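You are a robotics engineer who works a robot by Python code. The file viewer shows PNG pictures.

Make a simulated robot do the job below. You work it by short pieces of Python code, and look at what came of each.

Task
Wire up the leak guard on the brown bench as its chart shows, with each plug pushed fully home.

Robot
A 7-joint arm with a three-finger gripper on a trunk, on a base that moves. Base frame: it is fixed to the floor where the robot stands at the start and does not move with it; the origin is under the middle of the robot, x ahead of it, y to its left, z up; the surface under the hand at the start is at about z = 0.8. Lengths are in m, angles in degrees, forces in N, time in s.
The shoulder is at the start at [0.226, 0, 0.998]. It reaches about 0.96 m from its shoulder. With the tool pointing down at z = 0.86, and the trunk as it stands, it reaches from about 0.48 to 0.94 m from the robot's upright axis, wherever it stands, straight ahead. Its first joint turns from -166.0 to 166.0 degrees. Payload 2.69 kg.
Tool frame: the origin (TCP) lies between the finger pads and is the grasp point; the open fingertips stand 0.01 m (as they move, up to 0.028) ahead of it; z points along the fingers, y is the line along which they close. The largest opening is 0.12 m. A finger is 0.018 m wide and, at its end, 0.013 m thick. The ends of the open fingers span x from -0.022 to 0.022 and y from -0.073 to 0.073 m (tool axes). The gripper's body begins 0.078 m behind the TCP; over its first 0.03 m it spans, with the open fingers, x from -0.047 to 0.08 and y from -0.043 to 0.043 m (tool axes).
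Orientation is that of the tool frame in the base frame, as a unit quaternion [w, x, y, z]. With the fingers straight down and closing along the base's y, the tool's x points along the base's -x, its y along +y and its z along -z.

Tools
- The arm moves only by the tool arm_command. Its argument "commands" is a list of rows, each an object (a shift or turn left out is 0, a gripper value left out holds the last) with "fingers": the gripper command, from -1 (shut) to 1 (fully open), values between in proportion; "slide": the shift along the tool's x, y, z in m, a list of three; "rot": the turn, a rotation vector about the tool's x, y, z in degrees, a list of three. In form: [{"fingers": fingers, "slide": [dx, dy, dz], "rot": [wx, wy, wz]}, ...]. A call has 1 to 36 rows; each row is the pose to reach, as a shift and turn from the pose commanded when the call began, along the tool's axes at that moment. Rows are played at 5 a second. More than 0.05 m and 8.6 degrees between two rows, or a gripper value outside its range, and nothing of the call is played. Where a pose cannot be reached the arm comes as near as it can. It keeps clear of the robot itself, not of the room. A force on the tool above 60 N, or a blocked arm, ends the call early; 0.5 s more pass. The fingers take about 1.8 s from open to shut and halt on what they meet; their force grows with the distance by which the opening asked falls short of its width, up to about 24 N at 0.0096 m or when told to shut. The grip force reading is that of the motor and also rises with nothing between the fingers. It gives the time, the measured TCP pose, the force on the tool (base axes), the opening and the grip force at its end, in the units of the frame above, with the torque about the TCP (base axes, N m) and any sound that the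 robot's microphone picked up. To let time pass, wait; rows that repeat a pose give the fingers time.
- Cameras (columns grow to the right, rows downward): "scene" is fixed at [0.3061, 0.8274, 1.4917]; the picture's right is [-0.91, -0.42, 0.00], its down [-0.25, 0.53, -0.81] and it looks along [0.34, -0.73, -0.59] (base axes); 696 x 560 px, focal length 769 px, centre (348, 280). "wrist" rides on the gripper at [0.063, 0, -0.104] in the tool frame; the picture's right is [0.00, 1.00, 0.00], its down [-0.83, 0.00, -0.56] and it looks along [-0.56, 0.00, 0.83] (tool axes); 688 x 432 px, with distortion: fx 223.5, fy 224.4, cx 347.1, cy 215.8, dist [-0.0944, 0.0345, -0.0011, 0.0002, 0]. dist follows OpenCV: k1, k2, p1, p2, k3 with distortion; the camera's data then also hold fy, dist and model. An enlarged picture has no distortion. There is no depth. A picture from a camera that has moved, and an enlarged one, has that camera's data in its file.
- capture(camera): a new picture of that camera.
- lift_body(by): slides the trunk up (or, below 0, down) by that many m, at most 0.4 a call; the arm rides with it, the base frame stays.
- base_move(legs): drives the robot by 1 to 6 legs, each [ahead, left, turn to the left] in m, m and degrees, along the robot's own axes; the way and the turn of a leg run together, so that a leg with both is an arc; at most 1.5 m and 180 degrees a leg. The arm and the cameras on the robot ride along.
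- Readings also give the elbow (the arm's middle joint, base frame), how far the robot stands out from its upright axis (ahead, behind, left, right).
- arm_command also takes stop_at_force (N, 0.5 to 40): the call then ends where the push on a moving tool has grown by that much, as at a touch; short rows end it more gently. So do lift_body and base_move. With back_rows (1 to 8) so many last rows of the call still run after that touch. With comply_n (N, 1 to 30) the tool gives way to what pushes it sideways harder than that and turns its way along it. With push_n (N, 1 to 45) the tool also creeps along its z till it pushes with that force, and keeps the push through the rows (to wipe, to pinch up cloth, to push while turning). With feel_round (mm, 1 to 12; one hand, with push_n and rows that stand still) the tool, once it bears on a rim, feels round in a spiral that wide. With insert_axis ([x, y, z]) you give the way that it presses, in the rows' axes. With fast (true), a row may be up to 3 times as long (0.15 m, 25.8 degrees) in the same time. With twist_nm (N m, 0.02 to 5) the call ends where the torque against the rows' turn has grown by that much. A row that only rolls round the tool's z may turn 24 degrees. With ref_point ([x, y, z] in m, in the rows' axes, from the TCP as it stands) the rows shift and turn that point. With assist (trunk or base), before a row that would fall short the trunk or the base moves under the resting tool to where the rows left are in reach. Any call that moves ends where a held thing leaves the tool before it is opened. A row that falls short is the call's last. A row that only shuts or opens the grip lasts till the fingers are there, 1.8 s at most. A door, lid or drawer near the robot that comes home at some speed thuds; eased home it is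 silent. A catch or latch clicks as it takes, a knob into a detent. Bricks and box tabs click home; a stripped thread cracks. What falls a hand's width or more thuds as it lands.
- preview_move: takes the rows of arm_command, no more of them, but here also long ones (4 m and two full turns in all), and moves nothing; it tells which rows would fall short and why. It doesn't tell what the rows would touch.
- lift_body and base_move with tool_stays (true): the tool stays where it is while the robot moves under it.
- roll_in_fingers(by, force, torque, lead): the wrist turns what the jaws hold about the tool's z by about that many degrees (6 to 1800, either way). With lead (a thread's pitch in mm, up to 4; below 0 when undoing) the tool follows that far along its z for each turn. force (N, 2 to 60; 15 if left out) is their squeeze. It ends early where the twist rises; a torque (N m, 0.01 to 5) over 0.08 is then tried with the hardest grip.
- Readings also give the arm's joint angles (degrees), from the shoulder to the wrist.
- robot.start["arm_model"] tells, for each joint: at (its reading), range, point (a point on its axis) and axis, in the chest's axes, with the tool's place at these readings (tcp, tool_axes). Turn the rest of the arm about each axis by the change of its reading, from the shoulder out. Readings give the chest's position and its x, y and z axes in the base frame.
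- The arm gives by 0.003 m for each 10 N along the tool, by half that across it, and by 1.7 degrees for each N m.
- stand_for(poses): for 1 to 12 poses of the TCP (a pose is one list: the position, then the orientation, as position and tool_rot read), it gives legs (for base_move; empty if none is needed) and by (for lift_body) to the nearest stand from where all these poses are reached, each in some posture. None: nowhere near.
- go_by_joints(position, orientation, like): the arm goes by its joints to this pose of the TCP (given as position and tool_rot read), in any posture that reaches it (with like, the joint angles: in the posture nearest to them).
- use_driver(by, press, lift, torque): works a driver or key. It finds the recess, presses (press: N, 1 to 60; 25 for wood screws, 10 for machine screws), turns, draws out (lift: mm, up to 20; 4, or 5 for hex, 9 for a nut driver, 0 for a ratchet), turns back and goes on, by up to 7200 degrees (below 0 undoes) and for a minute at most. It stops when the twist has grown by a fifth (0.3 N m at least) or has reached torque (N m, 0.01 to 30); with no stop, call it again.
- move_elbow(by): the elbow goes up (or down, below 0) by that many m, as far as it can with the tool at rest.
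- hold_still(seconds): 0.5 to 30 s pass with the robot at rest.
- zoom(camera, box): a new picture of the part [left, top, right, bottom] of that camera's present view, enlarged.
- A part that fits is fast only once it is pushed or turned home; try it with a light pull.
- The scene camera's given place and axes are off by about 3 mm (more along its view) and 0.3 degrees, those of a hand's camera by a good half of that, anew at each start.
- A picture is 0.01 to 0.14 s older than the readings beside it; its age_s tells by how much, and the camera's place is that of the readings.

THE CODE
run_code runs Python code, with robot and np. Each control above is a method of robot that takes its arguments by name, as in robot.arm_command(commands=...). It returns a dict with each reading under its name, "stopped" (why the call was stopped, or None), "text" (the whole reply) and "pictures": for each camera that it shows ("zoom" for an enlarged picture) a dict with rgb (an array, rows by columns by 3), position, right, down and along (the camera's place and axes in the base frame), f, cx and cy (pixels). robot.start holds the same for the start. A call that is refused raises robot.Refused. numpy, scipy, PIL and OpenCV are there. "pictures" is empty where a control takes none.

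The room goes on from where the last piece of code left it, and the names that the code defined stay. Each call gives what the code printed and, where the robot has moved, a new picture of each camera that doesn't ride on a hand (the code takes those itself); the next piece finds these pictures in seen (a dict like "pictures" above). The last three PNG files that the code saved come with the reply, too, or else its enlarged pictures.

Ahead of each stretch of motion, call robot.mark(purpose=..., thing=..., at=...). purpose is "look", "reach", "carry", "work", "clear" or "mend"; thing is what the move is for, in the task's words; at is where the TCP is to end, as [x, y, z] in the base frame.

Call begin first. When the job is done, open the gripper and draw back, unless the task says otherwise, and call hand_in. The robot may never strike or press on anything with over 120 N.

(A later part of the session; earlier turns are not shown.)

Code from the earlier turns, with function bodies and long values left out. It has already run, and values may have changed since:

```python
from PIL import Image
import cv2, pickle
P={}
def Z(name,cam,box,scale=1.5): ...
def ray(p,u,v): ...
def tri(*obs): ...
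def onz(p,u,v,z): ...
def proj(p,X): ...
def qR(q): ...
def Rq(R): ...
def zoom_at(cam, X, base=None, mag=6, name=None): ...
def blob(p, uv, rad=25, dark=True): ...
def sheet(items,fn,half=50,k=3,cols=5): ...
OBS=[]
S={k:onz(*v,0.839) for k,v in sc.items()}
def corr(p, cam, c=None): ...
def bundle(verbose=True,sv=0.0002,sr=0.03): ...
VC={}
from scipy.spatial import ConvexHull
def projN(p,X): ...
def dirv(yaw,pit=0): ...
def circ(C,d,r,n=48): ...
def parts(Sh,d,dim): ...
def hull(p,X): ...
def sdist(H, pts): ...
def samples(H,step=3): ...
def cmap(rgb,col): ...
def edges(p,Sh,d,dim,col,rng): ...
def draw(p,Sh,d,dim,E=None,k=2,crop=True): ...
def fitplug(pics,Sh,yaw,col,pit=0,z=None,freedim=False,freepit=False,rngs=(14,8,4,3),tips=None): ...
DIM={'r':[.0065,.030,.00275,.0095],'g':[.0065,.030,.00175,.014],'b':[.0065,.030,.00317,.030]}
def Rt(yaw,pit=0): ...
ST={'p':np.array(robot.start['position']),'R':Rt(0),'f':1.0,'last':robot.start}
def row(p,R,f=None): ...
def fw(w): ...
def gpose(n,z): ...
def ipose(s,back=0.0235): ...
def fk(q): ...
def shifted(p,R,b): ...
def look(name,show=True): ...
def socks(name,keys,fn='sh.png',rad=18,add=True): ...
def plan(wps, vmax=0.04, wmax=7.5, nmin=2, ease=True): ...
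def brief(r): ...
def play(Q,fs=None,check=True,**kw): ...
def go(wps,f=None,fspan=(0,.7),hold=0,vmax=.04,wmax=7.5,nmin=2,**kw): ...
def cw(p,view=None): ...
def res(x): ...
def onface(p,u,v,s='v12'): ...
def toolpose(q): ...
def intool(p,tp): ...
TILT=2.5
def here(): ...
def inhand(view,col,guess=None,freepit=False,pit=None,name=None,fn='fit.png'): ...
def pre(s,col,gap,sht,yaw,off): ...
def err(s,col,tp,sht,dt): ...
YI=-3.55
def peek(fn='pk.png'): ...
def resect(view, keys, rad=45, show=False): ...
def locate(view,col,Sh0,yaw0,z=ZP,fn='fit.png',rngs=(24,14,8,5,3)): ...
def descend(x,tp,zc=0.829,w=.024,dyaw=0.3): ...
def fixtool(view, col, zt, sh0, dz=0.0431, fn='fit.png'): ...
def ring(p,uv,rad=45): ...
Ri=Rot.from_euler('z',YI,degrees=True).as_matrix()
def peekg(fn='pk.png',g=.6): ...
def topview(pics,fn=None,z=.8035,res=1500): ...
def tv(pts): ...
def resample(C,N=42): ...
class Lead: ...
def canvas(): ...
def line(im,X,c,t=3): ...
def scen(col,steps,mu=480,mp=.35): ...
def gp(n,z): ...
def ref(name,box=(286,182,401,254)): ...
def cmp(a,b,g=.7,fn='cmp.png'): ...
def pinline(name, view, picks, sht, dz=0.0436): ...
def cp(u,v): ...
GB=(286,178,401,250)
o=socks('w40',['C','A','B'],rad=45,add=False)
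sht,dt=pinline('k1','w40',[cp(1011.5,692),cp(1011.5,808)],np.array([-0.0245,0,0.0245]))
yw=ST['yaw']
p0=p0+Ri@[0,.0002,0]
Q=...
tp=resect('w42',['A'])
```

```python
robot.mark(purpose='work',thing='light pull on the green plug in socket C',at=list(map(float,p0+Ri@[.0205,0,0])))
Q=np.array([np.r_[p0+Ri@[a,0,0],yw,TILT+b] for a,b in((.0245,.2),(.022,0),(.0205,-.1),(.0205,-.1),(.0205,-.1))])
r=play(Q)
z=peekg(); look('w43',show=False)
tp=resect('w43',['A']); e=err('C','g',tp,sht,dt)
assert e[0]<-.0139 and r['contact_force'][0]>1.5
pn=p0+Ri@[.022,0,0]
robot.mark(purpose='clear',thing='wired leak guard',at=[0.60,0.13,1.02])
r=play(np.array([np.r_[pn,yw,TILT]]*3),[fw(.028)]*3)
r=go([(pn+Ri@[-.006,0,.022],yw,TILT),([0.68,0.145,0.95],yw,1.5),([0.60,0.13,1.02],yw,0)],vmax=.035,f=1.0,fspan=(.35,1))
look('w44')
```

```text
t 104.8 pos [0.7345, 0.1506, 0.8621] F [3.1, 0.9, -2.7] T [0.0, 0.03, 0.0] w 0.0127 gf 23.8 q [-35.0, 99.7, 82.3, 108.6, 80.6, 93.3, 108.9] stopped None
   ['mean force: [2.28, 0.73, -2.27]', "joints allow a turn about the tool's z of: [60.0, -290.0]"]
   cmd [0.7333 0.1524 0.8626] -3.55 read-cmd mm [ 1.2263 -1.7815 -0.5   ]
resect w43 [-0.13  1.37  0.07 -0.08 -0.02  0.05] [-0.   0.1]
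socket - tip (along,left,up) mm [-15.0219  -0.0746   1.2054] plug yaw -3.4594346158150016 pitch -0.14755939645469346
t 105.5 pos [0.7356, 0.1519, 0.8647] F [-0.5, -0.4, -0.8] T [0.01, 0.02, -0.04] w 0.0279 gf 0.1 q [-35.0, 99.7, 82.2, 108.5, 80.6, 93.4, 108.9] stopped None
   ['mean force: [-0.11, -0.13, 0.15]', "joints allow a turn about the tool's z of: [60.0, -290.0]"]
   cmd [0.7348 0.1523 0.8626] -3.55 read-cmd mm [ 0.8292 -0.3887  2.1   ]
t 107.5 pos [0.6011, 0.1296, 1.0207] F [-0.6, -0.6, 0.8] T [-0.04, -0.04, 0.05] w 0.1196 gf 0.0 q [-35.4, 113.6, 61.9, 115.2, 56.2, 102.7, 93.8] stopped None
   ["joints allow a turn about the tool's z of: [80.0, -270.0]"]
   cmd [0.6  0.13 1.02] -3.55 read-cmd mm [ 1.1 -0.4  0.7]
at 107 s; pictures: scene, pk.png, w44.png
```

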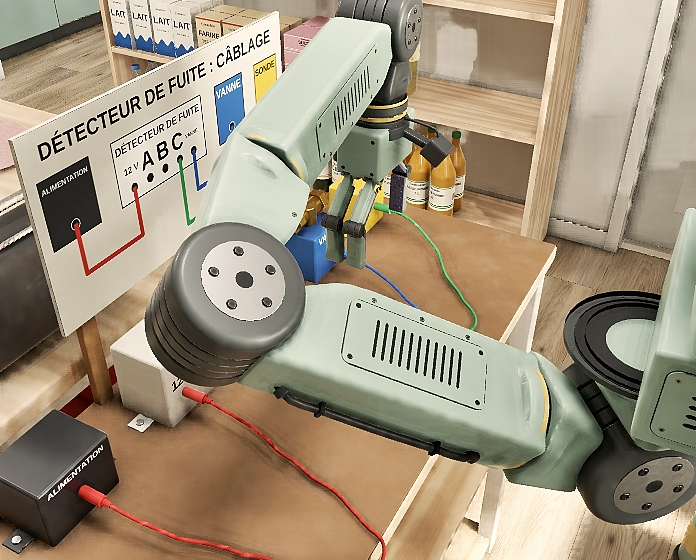

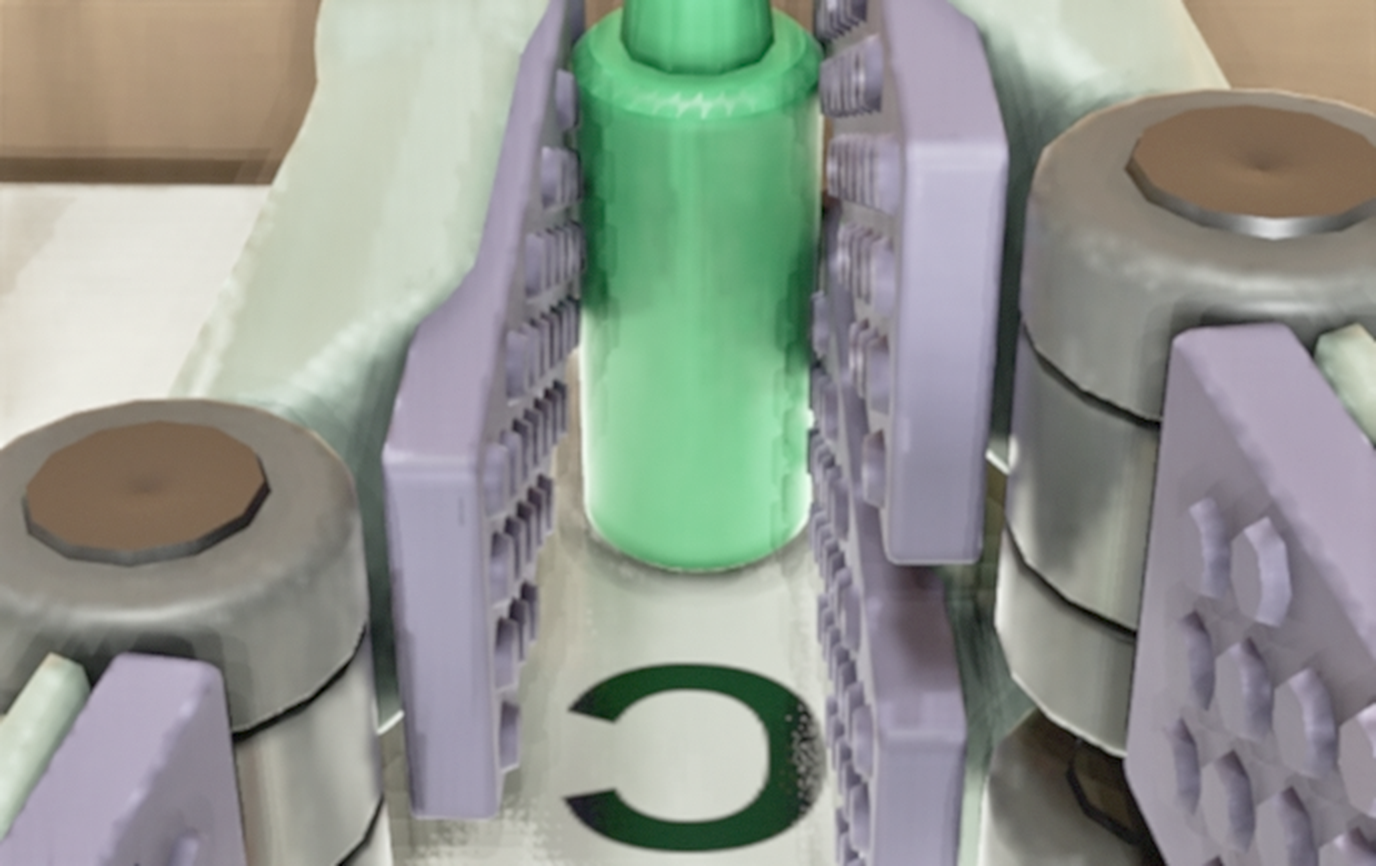

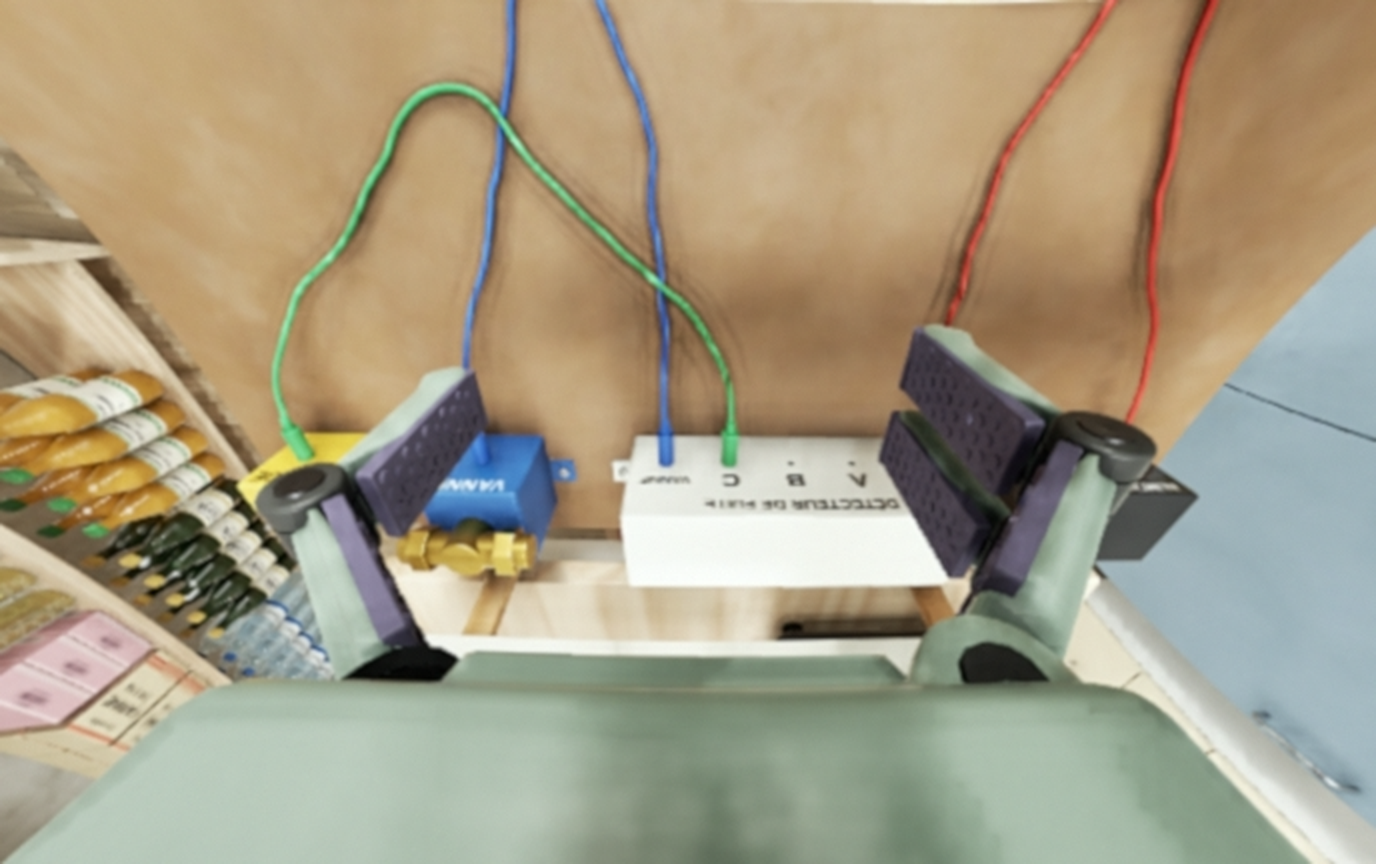

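```python
tp=resect('w44',['A','B'],rad=25)
s=robot.capture(camera='scene')['pictures']['scene']
ims=[]
for k,col,cam in(('alim','r','scene'),('v12','r','scene'),('C','g','wrist'),('detV','b','wrist'),('vanne','b','wrist'),('sonde','g','scene')):
    if cam=='scene': z=corr(zoom_at('scene',S[k]-[.012,0,0],corr(s,'scene')),'scene')
    else: z=cw(zoom_at('wrist',S[k]-[.012,0,0],cw(P['w44'],'w44')),'w44')
    xx,_=fitplug([z],S[k],YI,col,z=S[k][2],rngs=(6,4,3)); print(k,'shoulder - socket mm',(Ri.T@(xx[:3]-S[k])*1000).round(2),round(xx[3],1))
    im=draw(z,S[k],dirv(YI),DIM[col],None,k=2 if k in('alim','v12') else 3,crop=230); cv2.putText(im,k,(5,20),0,.7,(255,0,255),2); ims.append(im)
Image.fromarray(np.vstack([np.hstack(ims[:3]),np.hstack(ims[3:])])).save('home.png')
```

```text
resect w44 [ 0.44 -0.07 -0.04  0.02  0.1  -0.01] [-0.1 -0.   0.3 -0. ]
alim shoulder - socket mm [ 0.22 -0.04  0.  ] -4.2
v12 shoulder - socket mm [ 0.11 -0.01 -0.  ] -3.6
C shoulder - socket mm [-0.12 -0.08 -0.  ] -3.2
detV shoulder - socket mm [-0.17 -0.28 -0.  ] -3.6
vanne shoulder - socket mm [-1.22 -1.    0.  ] -3.5
sonde shoulder - socket mm [ 0.11  0.06 -0.  ] -3.7
at 107 s; pictures: home.png
```

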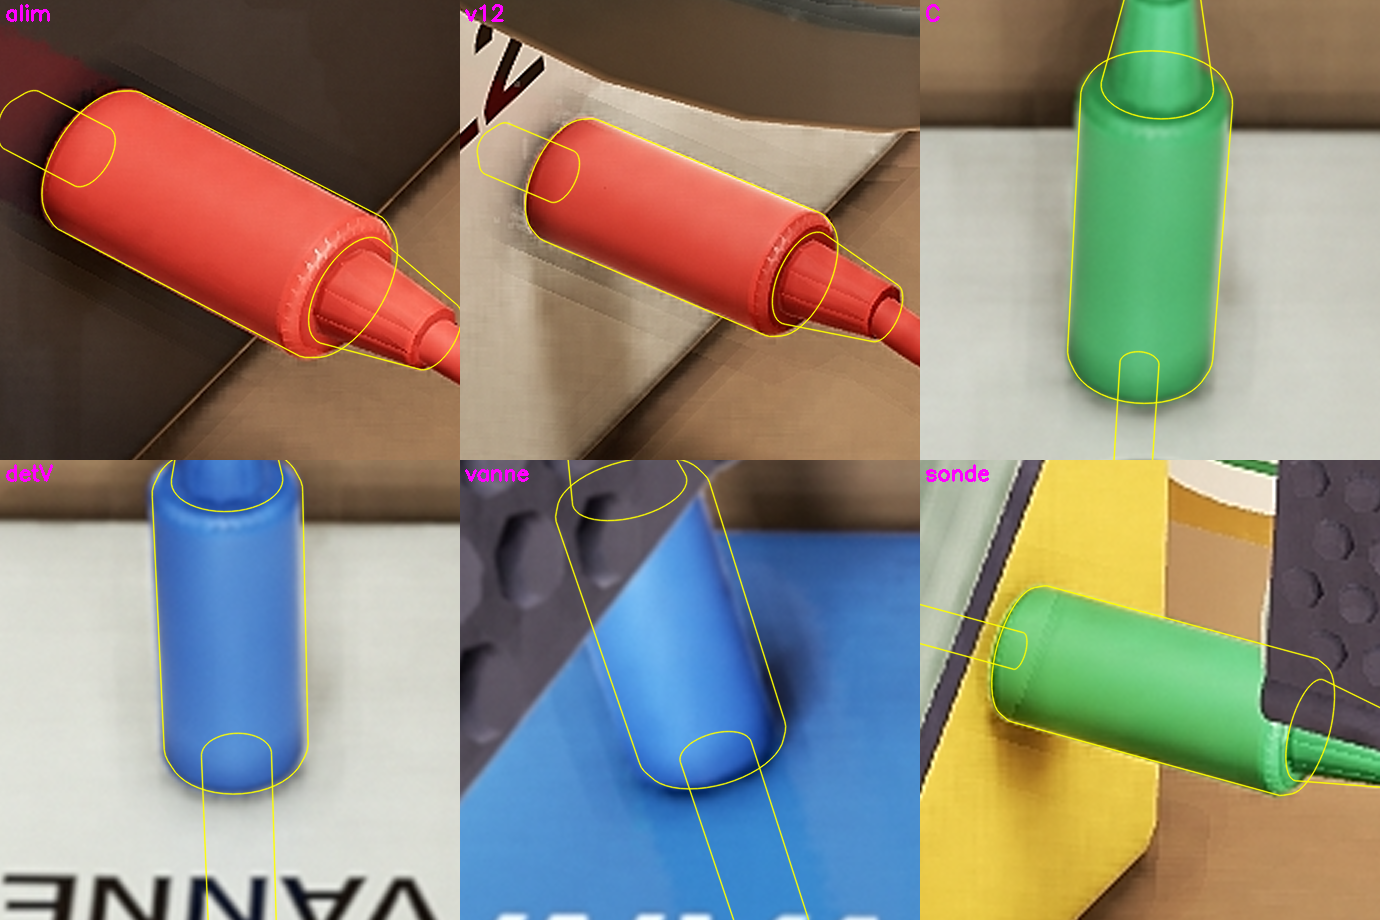

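```python
ims=[]
for view in('w40','w44'):
    if view=='w40':
        q=cw(P['w40'],'w40'); k=12
    else:
        q=cw(zoom_at('wrist',S['vanne']-[.012,0,0],cw(P['w44'],'w44')),'w44'); k=5
    im=cv2.resize(q['rgb'],None,fx=k,fy=k,interpolation=cv2.INTER_CUBIC); q=dict(q,scale=k)
    U=np.array([proj(q,X) for X in parts(S['vanne'],dirv(YI),DIM['b'])[0]]); H=U[ConvexHull(U).vertices]
    for p_ in samples(H,9)[0]: cv2.circle(im,(int(p_[0]),int(p_[1])),1,(255,255,0),-1)
    c=((U.min(0)+U.max(0))/2).astype(int); ims.append(im[c[1]-370:c[1]+370,c[0]-370:c[0]+370])
Image.fromarray(np.hstack(ims)).save('home.png')
```

```text
at 107 s; pictures: home.png
```

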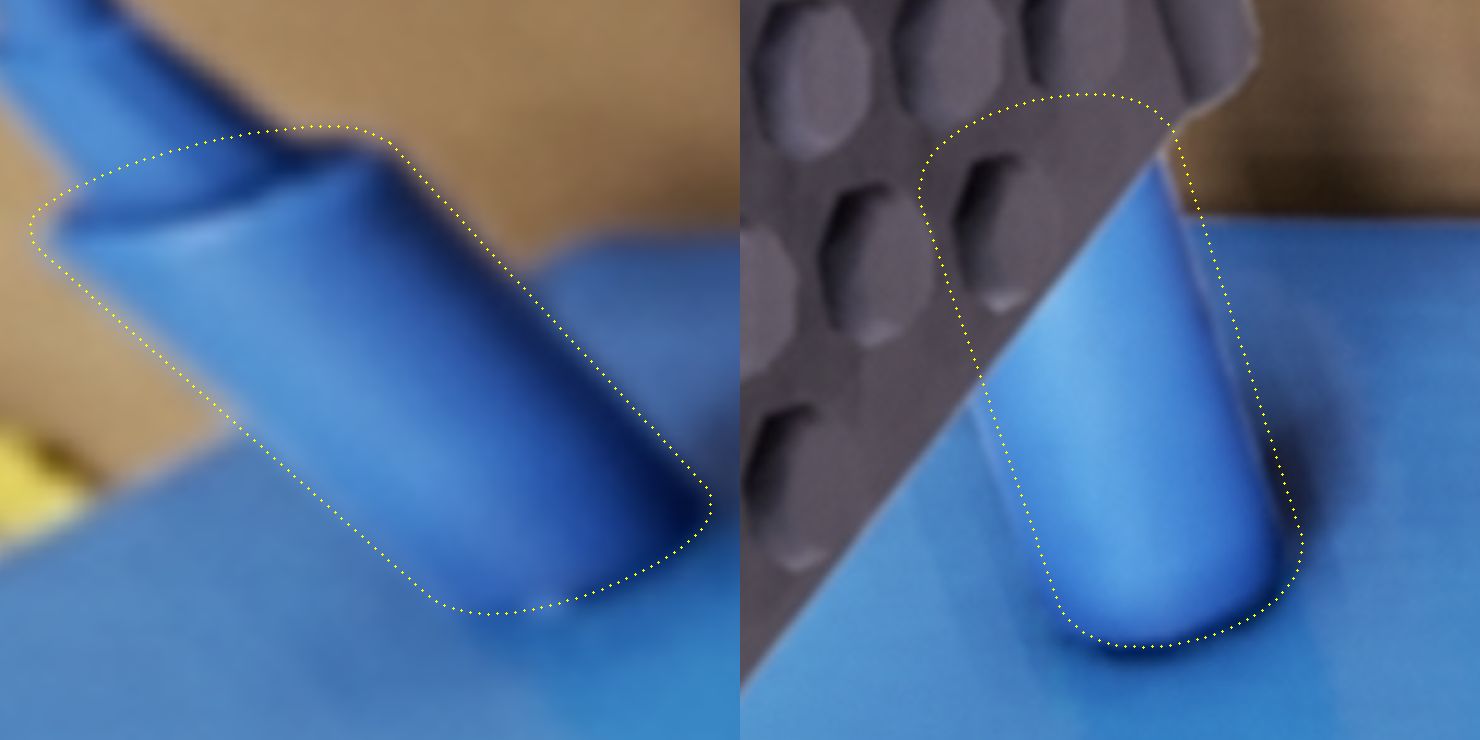

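Request:
hand_in()

```text
Handed in.
```

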